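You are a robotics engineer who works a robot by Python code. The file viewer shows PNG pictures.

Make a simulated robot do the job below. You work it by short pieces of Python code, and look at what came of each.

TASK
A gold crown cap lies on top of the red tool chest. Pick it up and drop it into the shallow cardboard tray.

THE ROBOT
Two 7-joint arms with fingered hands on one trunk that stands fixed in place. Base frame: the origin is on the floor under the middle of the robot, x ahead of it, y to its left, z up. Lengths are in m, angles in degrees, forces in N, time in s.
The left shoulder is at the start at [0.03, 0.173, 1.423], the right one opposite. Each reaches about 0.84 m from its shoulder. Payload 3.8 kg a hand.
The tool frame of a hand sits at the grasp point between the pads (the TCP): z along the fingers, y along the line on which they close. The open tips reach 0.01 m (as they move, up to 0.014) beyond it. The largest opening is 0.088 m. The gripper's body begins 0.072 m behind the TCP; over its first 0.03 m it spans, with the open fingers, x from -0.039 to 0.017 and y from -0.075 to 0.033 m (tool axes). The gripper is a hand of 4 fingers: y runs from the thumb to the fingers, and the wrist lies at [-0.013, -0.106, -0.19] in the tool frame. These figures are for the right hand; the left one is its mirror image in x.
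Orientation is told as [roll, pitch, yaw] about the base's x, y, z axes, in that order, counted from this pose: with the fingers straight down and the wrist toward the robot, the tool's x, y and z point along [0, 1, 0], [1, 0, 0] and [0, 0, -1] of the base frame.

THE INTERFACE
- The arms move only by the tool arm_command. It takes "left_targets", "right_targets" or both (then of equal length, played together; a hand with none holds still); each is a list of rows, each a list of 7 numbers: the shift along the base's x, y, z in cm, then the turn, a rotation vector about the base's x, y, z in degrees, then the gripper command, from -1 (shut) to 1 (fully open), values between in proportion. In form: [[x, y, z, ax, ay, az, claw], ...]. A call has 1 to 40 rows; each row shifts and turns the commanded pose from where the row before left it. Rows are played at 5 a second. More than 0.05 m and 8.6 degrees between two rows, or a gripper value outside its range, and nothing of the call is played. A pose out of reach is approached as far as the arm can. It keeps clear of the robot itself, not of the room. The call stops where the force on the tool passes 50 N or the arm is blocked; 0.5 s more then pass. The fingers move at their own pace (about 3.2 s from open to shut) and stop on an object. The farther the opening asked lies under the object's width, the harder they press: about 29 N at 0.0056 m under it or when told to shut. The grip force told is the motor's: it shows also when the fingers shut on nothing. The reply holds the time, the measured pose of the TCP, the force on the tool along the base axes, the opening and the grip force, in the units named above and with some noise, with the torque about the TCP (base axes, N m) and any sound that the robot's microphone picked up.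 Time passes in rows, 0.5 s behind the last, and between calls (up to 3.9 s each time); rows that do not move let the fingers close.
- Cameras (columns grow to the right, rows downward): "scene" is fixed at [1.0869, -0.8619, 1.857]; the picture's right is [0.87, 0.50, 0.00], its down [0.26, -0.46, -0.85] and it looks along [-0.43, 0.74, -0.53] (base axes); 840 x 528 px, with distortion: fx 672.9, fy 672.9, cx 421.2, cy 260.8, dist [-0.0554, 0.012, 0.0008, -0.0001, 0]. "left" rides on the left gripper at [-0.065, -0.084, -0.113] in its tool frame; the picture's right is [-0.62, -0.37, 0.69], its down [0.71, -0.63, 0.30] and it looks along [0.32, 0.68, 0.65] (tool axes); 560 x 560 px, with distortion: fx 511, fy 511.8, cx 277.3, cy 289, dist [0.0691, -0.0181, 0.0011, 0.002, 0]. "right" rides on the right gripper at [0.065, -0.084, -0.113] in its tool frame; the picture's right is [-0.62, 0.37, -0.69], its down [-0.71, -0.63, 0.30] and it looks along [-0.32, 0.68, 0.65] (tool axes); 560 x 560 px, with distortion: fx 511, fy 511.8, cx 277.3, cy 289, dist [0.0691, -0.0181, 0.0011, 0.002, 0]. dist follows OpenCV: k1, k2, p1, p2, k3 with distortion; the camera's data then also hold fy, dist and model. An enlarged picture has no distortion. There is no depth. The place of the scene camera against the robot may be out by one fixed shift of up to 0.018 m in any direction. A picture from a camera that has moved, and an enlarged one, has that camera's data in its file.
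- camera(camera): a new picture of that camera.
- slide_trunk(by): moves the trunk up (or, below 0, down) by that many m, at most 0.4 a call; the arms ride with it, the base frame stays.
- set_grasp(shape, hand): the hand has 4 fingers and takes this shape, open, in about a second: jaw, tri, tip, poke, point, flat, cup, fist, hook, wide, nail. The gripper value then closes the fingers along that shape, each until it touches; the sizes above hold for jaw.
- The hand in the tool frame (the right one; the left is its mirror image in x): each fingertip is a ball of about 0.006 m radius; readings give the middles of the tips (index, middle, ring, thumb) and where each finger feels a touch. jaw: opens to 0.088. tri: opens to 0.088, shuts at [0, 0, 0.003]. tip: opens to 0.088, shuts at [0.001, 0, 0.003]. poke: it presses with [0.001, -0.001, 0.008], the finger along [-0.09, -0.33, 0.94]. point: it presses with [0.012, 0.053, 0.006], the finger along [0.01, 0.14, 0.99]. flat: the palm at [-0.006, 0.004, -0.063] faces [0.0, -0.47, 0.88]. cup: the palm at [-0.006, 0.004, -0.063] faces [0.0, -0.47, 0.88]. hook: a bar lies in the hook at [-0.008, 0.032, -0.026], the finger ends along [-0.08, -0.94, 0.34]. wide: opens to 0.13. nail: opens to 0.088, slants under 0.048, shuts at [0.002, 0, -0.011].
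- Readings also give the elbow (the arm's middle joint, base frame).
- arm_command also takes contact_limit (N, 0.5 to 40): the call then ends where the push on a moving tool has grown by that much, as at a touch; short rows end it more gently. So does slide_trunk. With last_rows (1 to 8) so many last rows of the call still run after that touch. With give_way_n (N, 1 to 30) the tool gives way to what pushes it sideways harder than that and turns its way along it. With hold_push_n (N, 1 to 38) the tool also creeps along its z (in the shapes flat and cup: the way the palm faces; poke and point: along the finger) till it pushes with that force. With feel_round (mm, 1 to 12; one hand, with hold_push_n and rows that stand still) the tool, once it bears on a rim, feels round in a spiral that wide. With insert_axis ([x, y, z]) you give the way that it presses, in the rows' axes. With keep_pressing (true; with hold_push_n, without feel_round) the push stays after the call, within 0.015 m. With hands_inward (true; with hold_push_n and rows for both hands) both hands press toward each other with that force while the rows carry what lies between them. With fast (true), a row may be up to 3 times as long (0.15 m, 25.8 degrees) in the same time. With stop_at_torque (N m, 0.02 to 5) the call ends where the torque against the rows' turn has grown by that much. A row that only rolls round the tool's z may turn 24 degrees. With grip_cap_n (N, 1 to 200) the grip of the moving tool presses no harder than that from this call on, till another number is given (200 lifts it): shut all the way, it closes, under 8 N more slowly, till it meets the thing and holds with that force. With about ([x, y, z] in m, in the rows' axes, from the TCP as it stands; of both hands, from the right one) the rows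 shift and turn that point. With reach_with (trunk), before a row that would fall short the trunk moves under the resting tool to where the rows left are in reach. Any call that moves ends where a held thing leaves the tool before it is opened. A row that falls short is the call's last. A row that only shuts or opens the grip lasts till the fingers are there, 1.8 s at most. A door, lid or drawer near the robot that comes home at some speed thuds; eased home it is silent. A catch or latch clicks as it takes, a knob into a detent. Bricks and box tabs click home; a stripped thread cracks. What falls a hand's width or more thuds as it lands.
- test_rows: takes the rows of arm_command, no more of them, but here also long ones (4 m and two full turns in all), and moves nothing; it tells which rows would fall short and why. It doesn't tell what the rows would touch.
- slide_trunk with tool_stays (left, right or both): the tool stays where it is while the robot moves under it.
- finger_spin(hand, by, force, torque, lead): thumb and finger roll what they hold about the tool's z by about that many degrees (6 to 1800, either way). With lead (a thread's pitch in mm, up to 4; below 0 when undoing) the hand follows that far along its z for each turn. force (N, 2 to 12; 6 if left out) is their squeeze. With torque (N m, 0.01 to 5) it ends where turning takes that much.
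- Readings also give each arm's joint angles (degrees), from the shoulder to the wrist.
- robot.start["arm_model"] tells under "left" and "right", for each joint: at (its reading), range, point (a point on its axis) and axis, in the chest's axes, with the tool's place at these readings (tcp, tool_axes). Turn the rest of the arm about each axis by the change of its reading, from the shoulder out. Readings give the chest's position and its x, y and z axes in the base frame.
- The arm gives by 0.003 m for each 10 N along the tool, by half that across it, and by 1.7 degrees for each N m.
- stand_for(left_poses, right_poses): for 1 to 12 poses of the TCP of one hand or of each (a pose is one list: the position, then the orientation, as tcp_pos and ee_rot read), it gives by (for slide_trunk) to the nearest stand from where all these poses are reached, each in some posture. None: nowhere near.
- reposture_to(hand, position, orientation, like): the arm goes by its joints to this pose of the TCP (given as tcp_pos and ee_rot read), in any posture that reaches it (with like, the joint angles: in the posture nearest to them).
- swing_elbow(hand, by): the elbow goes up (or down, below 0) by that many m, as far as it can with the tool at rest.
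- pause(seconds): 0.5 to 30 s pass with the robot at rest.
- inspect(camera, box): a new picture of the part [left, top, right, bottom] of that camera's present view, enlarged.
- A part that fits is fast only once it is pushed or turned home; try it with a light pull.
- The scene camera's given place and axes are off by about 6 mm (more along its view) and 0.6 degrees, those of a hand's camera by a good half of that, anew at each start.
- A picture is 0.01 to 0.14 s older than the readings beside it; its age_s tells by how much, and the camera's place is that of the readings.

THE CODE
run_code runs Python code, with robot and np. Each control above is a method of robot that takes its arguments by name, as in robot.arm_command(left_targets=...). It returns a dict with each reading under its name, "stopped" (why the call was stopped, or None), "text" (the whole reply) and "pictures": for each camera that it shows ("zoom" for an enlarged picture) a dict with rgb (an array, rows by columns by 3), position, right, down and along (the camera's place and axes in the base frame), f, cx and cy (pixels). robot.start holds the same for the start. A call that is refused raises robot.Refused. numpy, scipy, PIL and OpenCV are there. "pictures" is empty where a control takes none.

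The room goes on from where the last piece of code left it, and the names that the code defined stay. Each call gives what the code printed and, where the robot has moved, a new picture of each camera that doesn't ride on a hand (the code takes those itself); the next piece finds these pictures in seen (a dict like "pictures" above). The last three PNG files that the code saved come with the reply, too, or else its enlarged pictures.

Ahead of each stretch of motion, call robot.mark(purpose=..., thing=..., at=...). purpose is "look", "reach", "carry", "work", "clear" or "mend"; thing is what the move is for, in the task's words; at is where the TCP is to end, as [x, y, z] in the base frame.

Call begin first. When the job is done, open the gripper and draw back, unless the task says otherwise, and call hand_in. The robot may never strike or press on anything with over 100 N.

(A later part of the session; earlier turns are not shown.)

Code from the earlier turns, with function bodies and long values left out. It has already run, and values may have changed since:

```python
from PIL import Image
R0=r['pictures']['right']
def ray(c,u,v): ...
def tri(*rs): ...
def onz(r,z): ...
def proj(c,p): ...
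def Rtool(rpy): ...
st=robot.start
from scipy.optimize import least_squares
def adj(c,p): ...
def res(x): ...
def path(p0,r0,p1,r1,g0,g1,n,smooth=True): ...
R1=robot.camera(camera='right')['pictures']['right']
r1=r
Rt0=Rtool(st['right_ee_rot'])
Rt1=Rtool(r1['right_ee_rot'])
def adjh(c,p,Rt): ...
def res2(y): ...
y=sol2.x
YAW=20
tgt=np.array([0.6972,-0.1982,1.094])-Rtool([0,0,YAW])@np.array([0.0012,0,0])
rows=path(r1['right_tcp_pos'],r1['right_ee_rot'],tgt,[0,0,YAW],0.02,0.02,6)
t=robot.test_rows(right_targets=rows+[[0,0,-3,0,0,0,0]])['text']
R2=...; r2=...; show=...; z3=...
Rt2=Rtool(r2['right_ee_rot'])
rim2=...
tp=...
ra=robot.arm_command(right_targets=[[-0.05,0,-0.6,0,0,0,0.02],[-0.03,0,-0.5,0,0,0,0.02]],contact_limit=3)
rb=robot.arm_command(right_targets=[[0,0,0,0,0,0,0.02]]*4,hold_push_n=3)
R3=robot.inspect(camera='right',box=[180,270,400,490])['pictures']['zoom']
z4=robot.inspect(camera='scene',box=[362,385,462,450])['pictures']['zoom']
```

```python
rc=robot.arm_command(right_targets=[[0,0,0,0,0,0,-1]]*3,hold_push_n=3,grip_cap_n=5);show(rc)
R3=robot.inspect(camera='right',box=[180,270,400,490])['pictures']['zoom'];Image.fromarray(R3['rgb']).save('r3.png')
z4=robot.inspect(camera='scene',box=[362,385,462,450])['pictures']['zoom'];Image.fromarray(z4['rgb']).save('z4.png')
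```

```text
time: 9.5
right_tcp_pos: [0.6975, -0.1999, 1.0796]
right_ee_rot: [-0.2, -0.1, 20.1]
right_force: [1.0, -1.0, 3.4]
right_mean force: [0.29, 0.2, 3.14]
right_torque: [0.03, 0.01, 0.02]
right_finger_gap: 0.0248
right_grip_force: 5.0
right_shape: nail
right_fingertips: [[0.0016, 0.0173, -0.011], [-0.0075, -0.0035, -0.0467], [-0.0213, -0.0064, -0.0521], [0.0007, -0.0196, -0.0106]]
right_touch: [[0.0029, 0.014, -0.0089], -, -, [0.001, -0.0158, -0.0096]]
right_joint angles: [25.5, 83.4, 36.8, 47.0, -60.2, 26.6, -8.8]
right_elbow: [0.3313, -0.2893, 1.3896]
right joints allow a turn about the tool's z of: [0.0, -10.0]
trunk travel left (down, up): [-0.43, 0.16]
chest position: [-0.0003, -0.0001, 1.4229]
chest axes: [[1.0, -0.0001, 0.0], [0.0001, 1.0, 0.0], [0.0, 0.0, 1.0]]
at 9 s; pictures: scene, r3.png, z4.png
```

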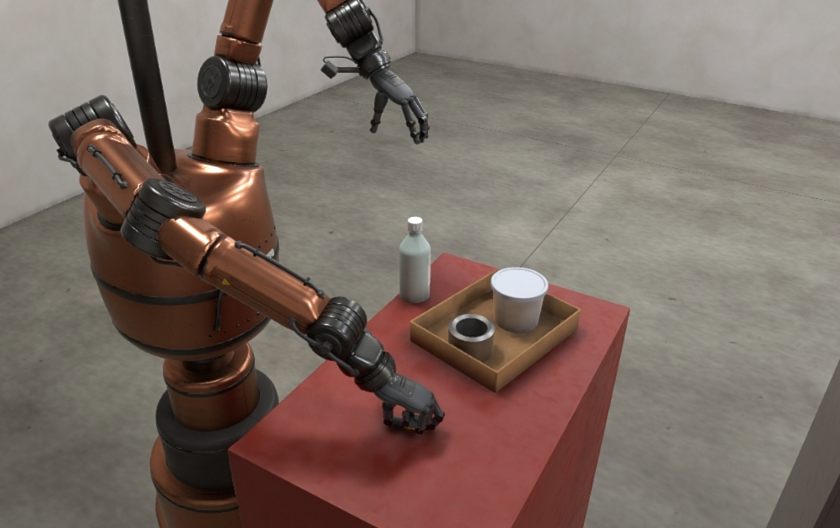

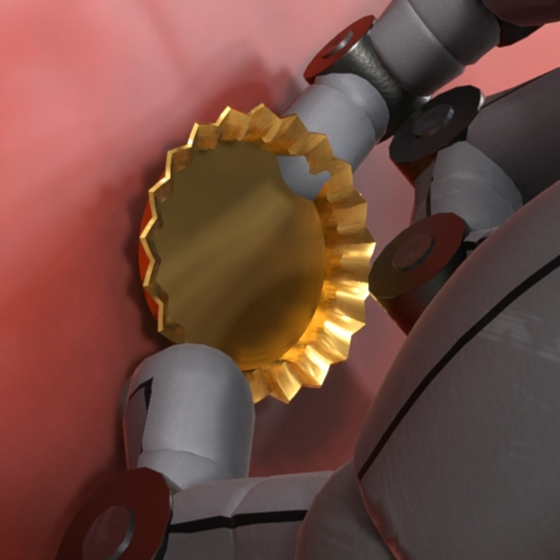

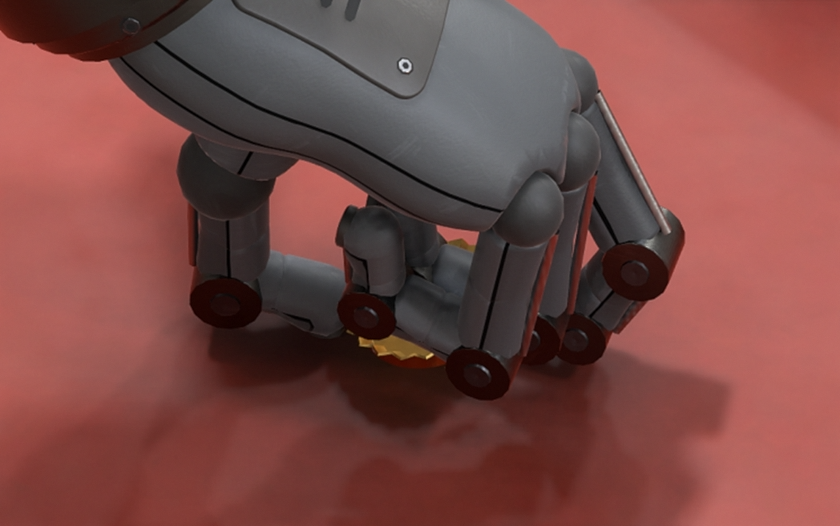

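```python
robot.mark(purpose='carry',thing='gold crown cap',at=[0.698,-0.199,1.12])
rd=robot.arm_command(right_targets=[[0,0,0.8,0,0,0,-1]]*5);show(rd)
R4=robot.inspect(camera='right',box=[180,270,400,490])['pictures']['zoom'];Image.fromarray(R4['rgb']).save('r4.png')
z5=robot.inspect(camera='scene',box=[342,350,482,440])['pictures']['zoom'];Image.fromarray(z5['rgb']).save('z5.png')
L1=robot.inspect(camera='left',box=[290,40,560,330])['pictures']['zoom'];Image.fromarray(L1['rgb']).save('l1.png')
```

```text
time: 10.9
right_tcp_pos: [0.6979, -0.1991, 1.118]
right_ee_rot: [-0.1, 0.1, 20.2]
right_force: [-0.4, -0.3, -0.4]
right_torque: [-0.03, 0.05, 0.01]
right_finger_gap: 0.0245
right_grip_force: 4.8
right_shape: nail
right_fingertips: [[0.0016, 0.0173, -0.011], [-0.0075, -0.0035, -0.0467], [-0.0208, -0.0057, -0.0528], [0.0016, -0.0199, -0.0108]]
right_touch: [[0.0016, 0.0142, -0.012], -, -, [0.0009, -0.0165, -0.0102]]
right_joint angles: [25.1, 77.4, 35.8, 52.2, -59.4, 27.8, -5.7]
right_elbow: [0.3298, -0.2972, 1.4224]
right joints allow a turn about the tool's z of: [0.0, -20.0]
trunk travel left (down, up): [-0.429, 0.161]
chest position: [-0.0, -0.0001, 1.4229]
chest axes: [[1.0, 0.0, -0.0002], [0.0, 1.0, 0.0], [0.0002, 0.0, 1.0]]
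at 11 s; pictures: scene, r4.png, z5.png, l1.png
```

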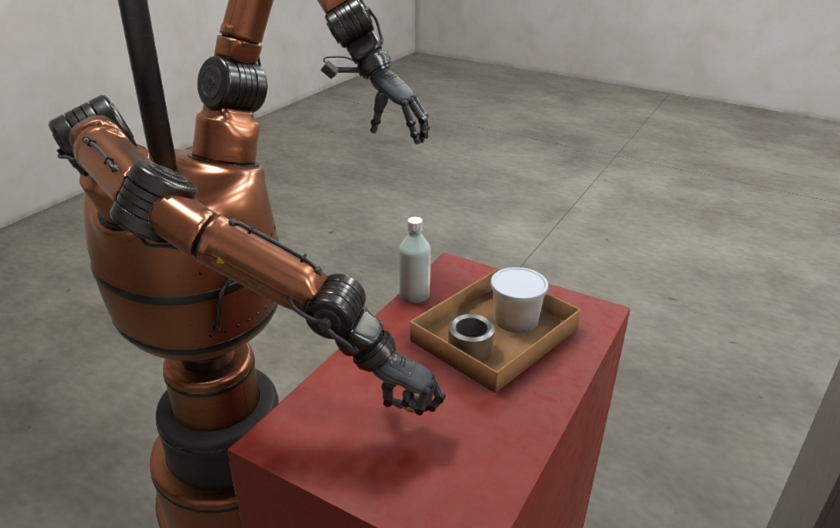

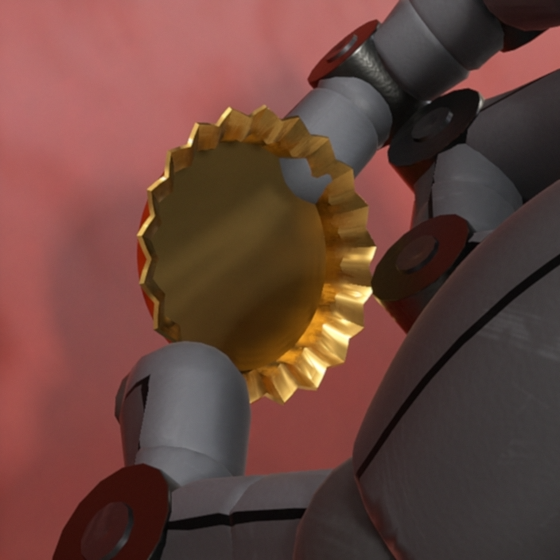

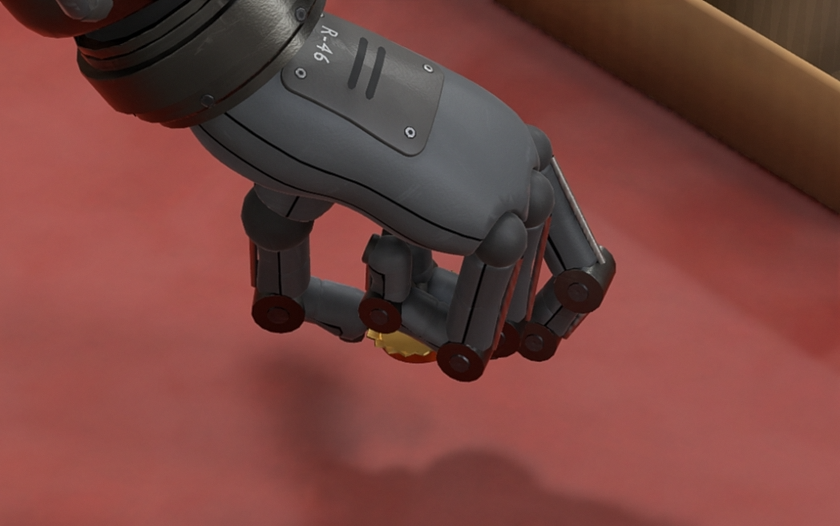

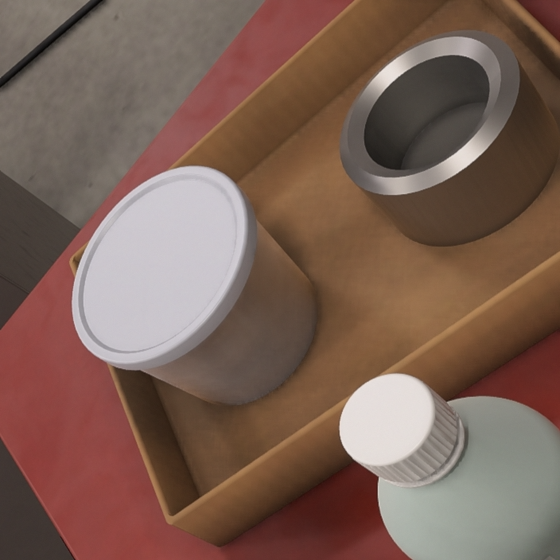

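```python
H=[((0.001,-0.028,-0.011),.008),((0,-0.050,-0.020),.010),((0,-0.045,-0.06),.013),((0,0.028,-0.011),.008),((0.003,0.042,-0.018),.009),((0.008,0.052,-0.04),.010),((0.01,0.025,-0.07),.011),((-0.028,0.028,-0.025),.010),((-0.01,0.032,-0.025),.010),((-0.023,0,-0.03),.009),((-0.03,0.023,-0.065),.011),((0.065,-0.084,-0.113),.03),((-0.039,-0.075,-0.072),0),((0.017,-0.075,-0.072),0),((-0.039,0.033,-0.072),0)]
def dcyl(p,c,r,top):
    a=np.hypot(p[0]-c[0],p[1]-c[1])-r;b=p[2]-top
    return np.hypot(max(a,0),max(b,0)) if max(a,b)>0 else max(a,b)
C=np.array([[0.5845,-0.016],[0.777,-0.0605],[0.838,0.177],[0.646,0.2246]])
def dwall(p):
    o=[]
    for a,b in zip(C,np.roll(C,1,0)):
        t=np.clip((p[:2]-a)@(b-a)/((b-a)@(b-a)),0,1);o.append(np.hypot(max(np.linalg.norm(p[:2]-a-t*(b-a))-0.003,0),max(p[2]-1.128,0)))
    return min(o)
def clear(pos,yaw):
    Rm=Rtool([0,0,yaw]);o=[]
    for t,r_ in H:
        p=np.array(pos)+Rm@np.array(t)
        o.append([dcyl(p,(0.6916,0.0129),.041,1.138)-r_,dcyl(p,(0.7245,0.1383),.053,1.17)-r_,dwall(p)-r_,min(dcyl(p,(0.517,0.115),.034,1.22),dcyl(p,(0.517,0.115),.017,1.256))-r_])
    return np.min(o,0)
for zz in(1.10,1.11):
  for yw in(40,50,60,70):
    best=max(((clear([a,b,zz],yw).min(),a,b) for a in np.arange(0.635,0.675,0.004) for b in np.arange(0.06,0.10,0.004)))
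    print(zz,yw,np.array(best),clear([best[1],best[2],zz],yw))
```

```text
1.1 40 [-0.0053  0.643   0.064 ] [-0.0025 -0.0047 -0.0053 -0.0053]
1.1 50 [-0.0017  0.639   0.064 ] [ 0.0004  0.0022 -0.0017  0.0118]
1.1 60 [0.0045 0.639  0.072 ] [0.0077 0.0056 0.0045 0.0226]
1.1 70 [0.0092 0.635  0.072 ] [0.012  0.01   0.0092 0.0396]
1.11 40 [-0.0051  0.643   0.064 ] [-0.0025 -0.0047 -0.0049 -0.0051]
1.11 50 [-0.0014  0.639   0.064 ] [ 0.0006  0.0022 -0.0014  0.0119]
1.11 60 [0.0046 0.639  0.072 ] [0.0079 0.0056 0.0046 0.0226]
1.11 70 [0.0093 0.635  0.072 ] [0.0121 0.01   0.0093 0.0397]
at 11 s; pictures: none, as the robot has not moved
```

```python
from scipy.interpolate import PchipInterpolator
def spline_rows(W,n,g):
    W=np.array(W,float);d=np.r_[0,np.cumsum(np.linalg.norm(np.diff(W[:,:3],axis=0),axis=1))];d/=d[-1]
    t=np.linspace(0,1,n+1);Q=PchipInterpolator(d,W)(3*t**2-2*t**3)
    return [[*map(float,q[:3]*100),0,0,float(q[3]),g] for q in np.diff(Q,axis=0)],Q
for yw,e in((70,[0.636,0.072]),(75,[0.636,0.075]),(80,[0.636,0.077])):
    W=[[*rd['right_tcp_pos'],20.1],[0.690,-0.175,1.160,25],[0.665,-0.08,1.180,45],[0.640,0.04,1.175,yw-4],[*e,1.15,yw]]
    rows,Q=spline_rows(W,14,-1)
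    print(yw,np.min([clear(q[:3],q[3]) for q in Q],0),clear([*e,1.105],yw))
    print(robot.test_rows(right_targets=rows+[[0,0,-1.5,0,0,0,-1]]*4)['text'])
```

```text
70 [0.0322 0.0099 0.0313 0.0521] [0.0115 0.0093 0.0102 0.0399]
every row is in reach
right fingertips at the last pose, as now bent (base frame): [[0.64, 0.089, 1.102], [0.641, 0.067, 1.138], [0.654, 0.06, 1.144], [0.627, 0.054, 1.102]]
75 [0.0314 0.0072 0.0322 0.0572] [0.0153 0.0065 0.0128 0.0459]
every row is in reach
right fingertips at the last pose, as now bent (base frame): [[0.638, 0.092, 1.102], [0.642, 0.07, 1.138], [0.655, 0.064, 1.144], [0.629, 0.056, 1.102]]
80 [0.0303 0.0059 0.0315 0.0632] [0.015  0.0051 0.0087 0.0527]
right hand would fall short: row 16, 17, 18 (row 16: the arm is stretched; short by 0.006 m and 0.0 degrees; the last pose is in reach with the trunk moved by -0.05 m; with reach_with the robot looks for a place from which the rows are in reach)
right fingertips at the last pose, as now bent (base frame): [[0.637, 0.094, 1.102], [0.642, 0.073, 1.138], [0.656, 0.068, 1.144], [0.63, 0.058, 1.102]]
at 11 s; pictures: scene
```

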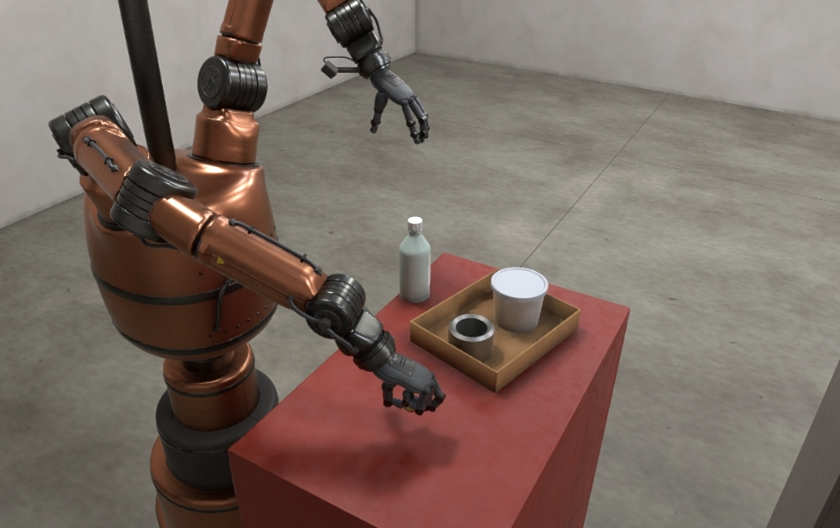

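```python
yw=73;e=[0.635,0.069]
W=[[*rd['right_tcp_pos'],20.1],[0.690,-0.175,1.160,25],[0.663,-0.08,1.180,46],[0.638,0.04,1.175,yw-3],[*e,1.15,yw]]
rows,Q=spline_rows(W,15,-1)
print(np.min([clear(q[:3],q[3]) for q in Q],0),clear([*e,1.1],yw),np.abs(np.array(rows)).max(0))
robot.mark(purpose='carry',thing='gold crown cap',at=[*e,1.10])
re_=robot.arm_command(right_targets=rows);show(re_)
R5=robot.camera(camera='right')['pictures']['right'];Image.fromarray(R5['rgb']).save('r5.png')
z6=robot.inspect(camera='scene',box=[360,230,600,390])['pictures']['zoom'];Image.fromarray(z6['rgb']).save('z6.png')
L2=robot.inspect(camera='left',box=[290,40,560,330])['pictures']['zoom'];Image.fromarray(L2['rgb']).save('l2.png')
```

```text
[0.0307 0.012  0.032  0.0589] [0.0103 0.0115 0.0126 0.0478] [0.8581 3.1675 1.6057 0.     0.     7.0073 1.    ]
time: 14.3
right_tcp_pos: [0.6363, 0.0694, 1.1504]
right_ee_rot: [0.2, -0.3, 73.0]
right_force: [0.3, -0.2, 0.2]
right_torque: [0.01, -0.04, 0.03]
right_finger_gap: 0.0237
right_grip_force: 5.1
right_shape: nail
right_fingertips: [[0.0018, 0.0172, -0.01], [-0.0073, -0.0022, -0.0485], [-0.0213, -0.004, -0.0537], [0.001, -0.0203, -0.0106]]
right_touch: [[0.0014, 0.0136, -0.0107], -, -, [0.0012, -0.0158, -0.0105]]
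right_joint angles: [6.3, 91.4, 55.7, 39.5, -51.8, 51.8, -52.3]
right_elbow: [0.3517, -0.1668, 1.3954]
right joints allow a turn about the tool's z of: [120.0, 0.0]
trunk travel left (down, up): [-0.429, 0.161]
chest position: [-0.0, -0.0008, 1.423]
chest axes: [[1.0, 0.0, -0.0003], [0.0, 1.0, 0.0], [0.0003, 0.0, 1.0]]
at 14 s; pictures: scene, r5.png, z6.png, l2.png
```

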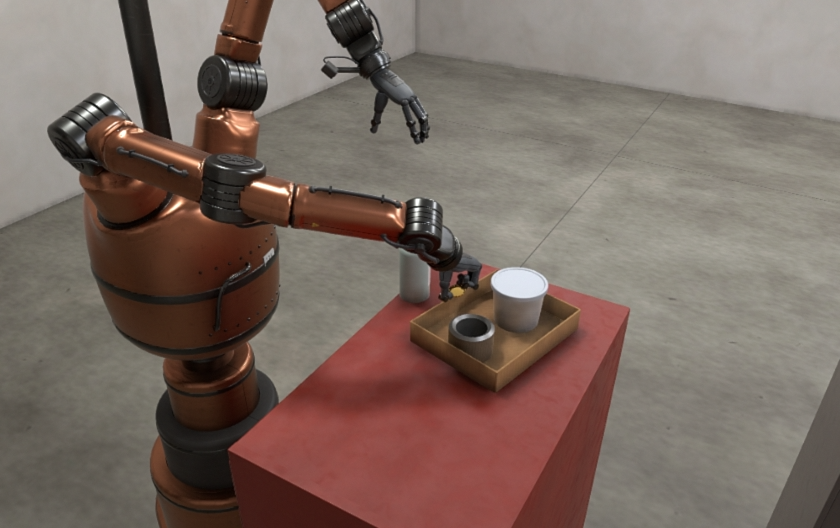

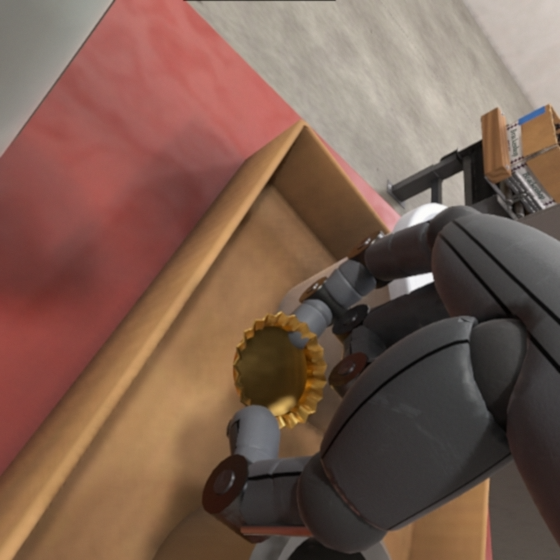

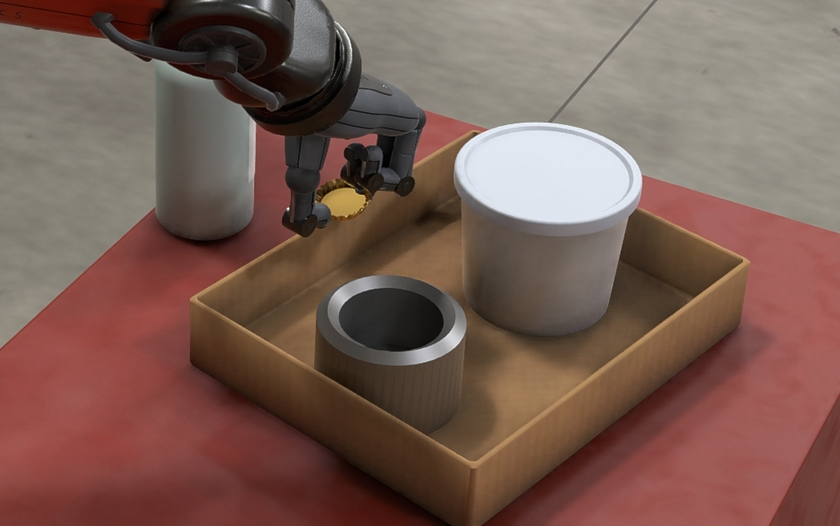

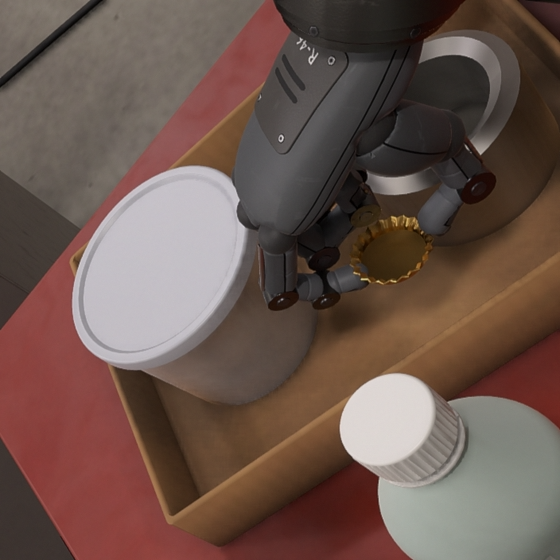

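```python
c=adjh(R5,y[6:12],Rtool(re_['right_ee_rot']))
a,b=[onz(ray(c,*uv),1.127)[:2] for uv in((304,122),(10,535))]
u=(a-b)/np.linalg.norm(a-b);dw=(np.array(re_['right_tcp_pos'][:2])-b)@np.array([u[1],-u[0]]);print(a,b,'wall distance',dw)
if 0.022<dw<0.036:
    robot.mark(purpose='carry',thing='gold crown cap',at=[0.636,0.069,1.105])
    rf=robot.arm_command(right_targets=[[0,0,-1.5,0,0,0,-1]]*3,contact_limit=3);print(rf['right_tcp_pos'],rf['right_force'],rf['right_finger_gap'],rf['stopped'])
    if rf['stopped'] is None:
        robot.mark(purpose='clear',thing='gold crown cap',at=[0.636,0.069,1.105])
        rg=robot.arm_command(right_targets=[[0,0,0,0,0,0,0.0]]);show(rg)
R6=robot.camera(camera='right')['pictures']['right'];Image.fromarray(R6['rgb']).save('r6.png')
z7=robot.inspect(camera='scene',box=[360,230,600,390])['pictures']['zoom'];Image.fromarray(z7['rgb']).save('z7.png')
L3=robot.inspect(camera='left',box=[290,40,560,330])['pictures']['zoom'];Image.fromarray(L3['rgb']).save('l3.png')
```

```text
[0.6459 0.2238] [0.5903 0.0171] wall distance 0.030813625099895145
[0.6358, 0.0698, 1.1062] [0.5, 0.1, 0.0] 0.0237 None
time: 17.8
right_tcp_pos: [0.6359, 0.0695, 1.1065]
right_ee_rot: [0.2, -0.3, 72.9]
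right_force: [0.4, 0.0, -0.5]
right_mean force: [0.14, -0.2, -0.05]
right_torque: [0.0, -0.02, 0.01]
right_finger_gap: 0.0448
right_grip_force: 0.1
right_shape: nail
right_fingertips: [[0.0013, 0.0277, -0.0104], [-0.0071, -0.0027, -0.0406], [-0.0207, -0.0067, -0.0471], [0.0011, -0.0285, -0.0109]]
right_joint angles: [4.8, 97.5, 55.9, 31.7, -50.6, 51.2, -58.1]
right_elbow: [0.3484, -0.1519, 1.3696]
right joints allow a turn about the tool's z of: [30.0, 0.0]
trunk travel left (down, up): [-0.429, 0.161]
chest position: [-0.0001, -0.0007, 1.423]
chest axes: [[1.0, 0.0, -0.0003], [0.0, 1.0, -0.0001], [0.0003, 0.0001, 1.0]]
at 18 s; pictures: scene, r6.png, z7.png, l3.png
```

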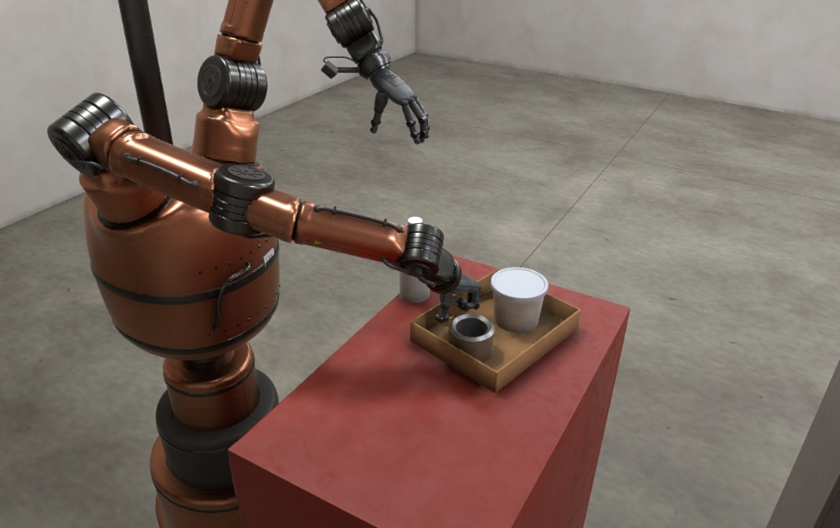

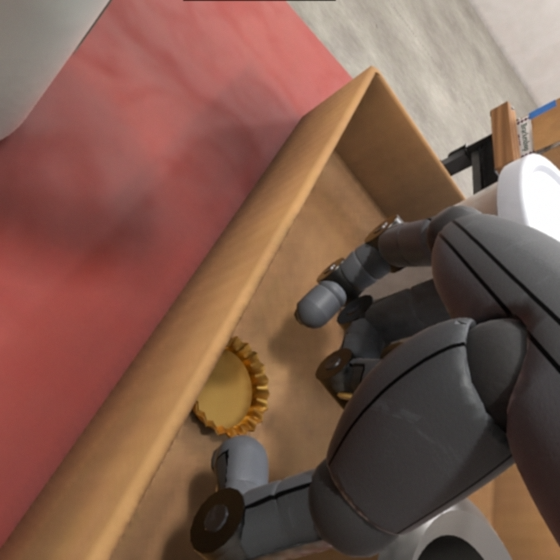

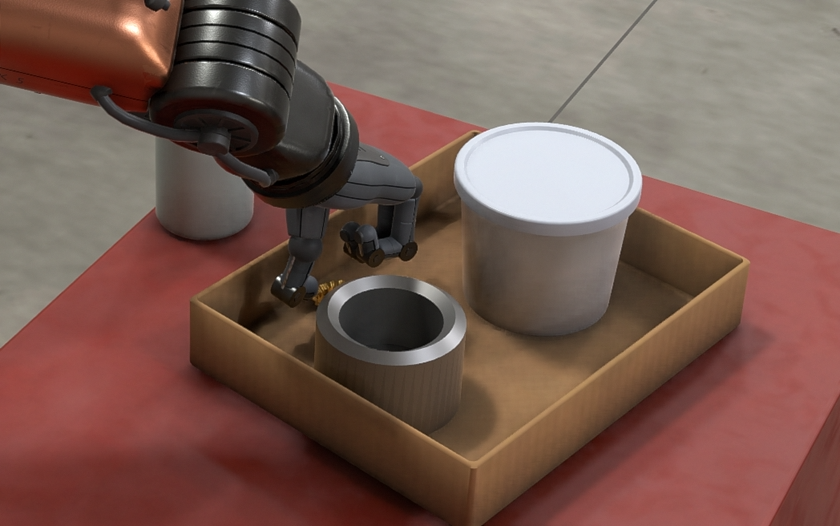

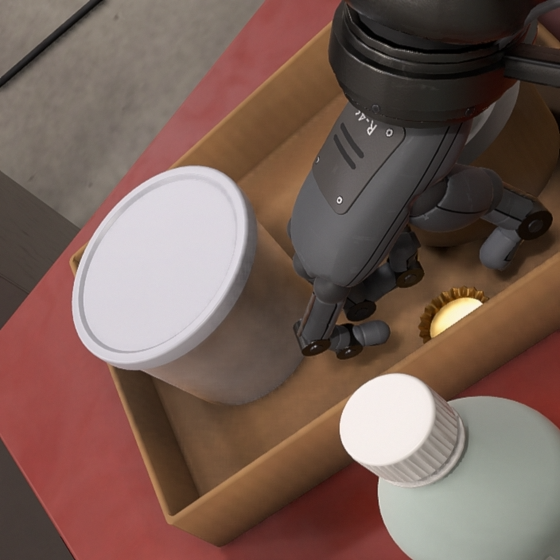

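```python
W=[[*rg['right_tcp_pos'],73],[0.6355,0.069,1.15,73],[0.634,0.062,1.19,73],[0.62,-0.01,1.245,66],[0.60,-0.09,1.27,55]]
rows,Q=spline_rows(W,11,0.0)
for row,q in zip(rows,Q[1:]): row[6]=float(np.clip((q[2]-1.19)/0.06,0,1))
print(np.min([clear(q[:3],q[3]) for q in Q],0))
robot.mark(purpose='clear',thing='shallow cardboard tray',at=[0.60,-0.09,1.27])
rh=robot.arm_command(right_targets=rows);show(rh)
z8=robot.inspect(camera='scene',box=[380,240,620,400])['pictures']['zoom'];Image.fromarray(z8['rgb']).save('z8.png')
L4=robot.inspect(camera='left',box=[290,40,560,330])['pictures']['zoom'];Image.fromarray(L4['rgb']).save('l4.png')
```

```text
[0.0102 0.0105 0.0133 0.0476]
time: 20.5
right_tcp_pos: [0.5989, -0.09, 1.2695]
right_ee_rot: [0.0, -0.2, 55.1]
right_force: [-0.6, -0.3, 0.3]
right_torque: [-0.02, -0.05, 0.02]
right_finger_gap: 0.0826
right_grip_force: 0.2
right_shape: nail
right_fingertips: [[-0.0004, 0.0491, 0.0024], [-0.0071, -0.0027, -0.0406], [-0.0214, -0.0067, -0.0457], [-0.0006, -0.0498, 0.0016]]
right_joint angles: [30.6, 60.5, 55.0, 80.6, -53.0, 42.3, -26.1]
right_elbow: [0.2955, -0.3356, 1.5139]
right joints allow a turn about the tool's z of: [160.0, -50.0]
trunk travel left (down, up): [-0.429, 0.161]
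chest position: [0.0004, 0.0004, 1.4218]
chest axes: [[1.0, 0.0, -0.0004], [0.0, 1.0, 0.0], [0.0004, 0.0, 1.0]]
at 20 s; pictures: scene, z8.png, l4.png
```

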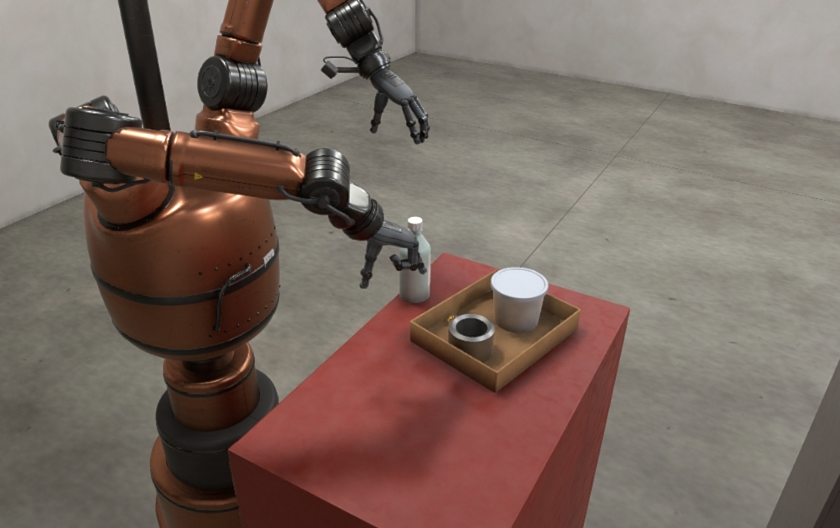

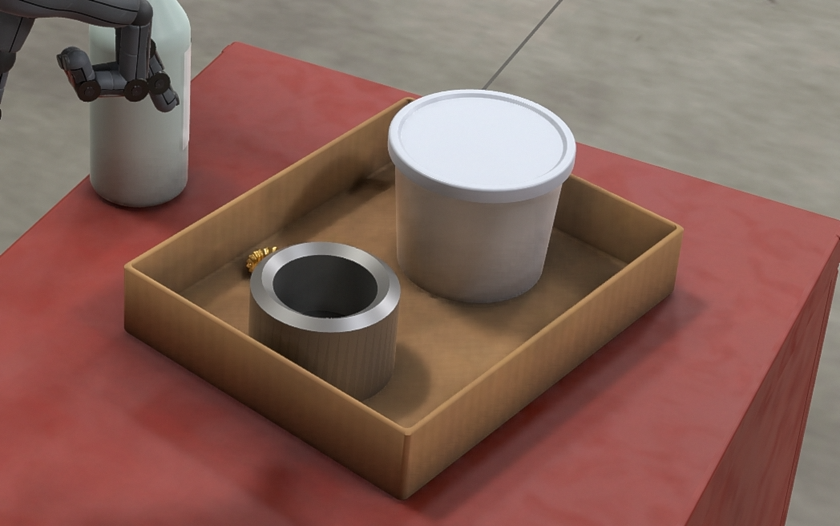

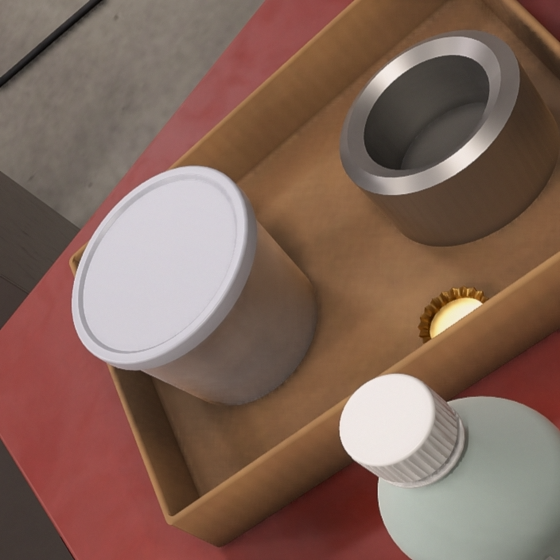

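Request:
hand_in()

```text
Handed in.
```

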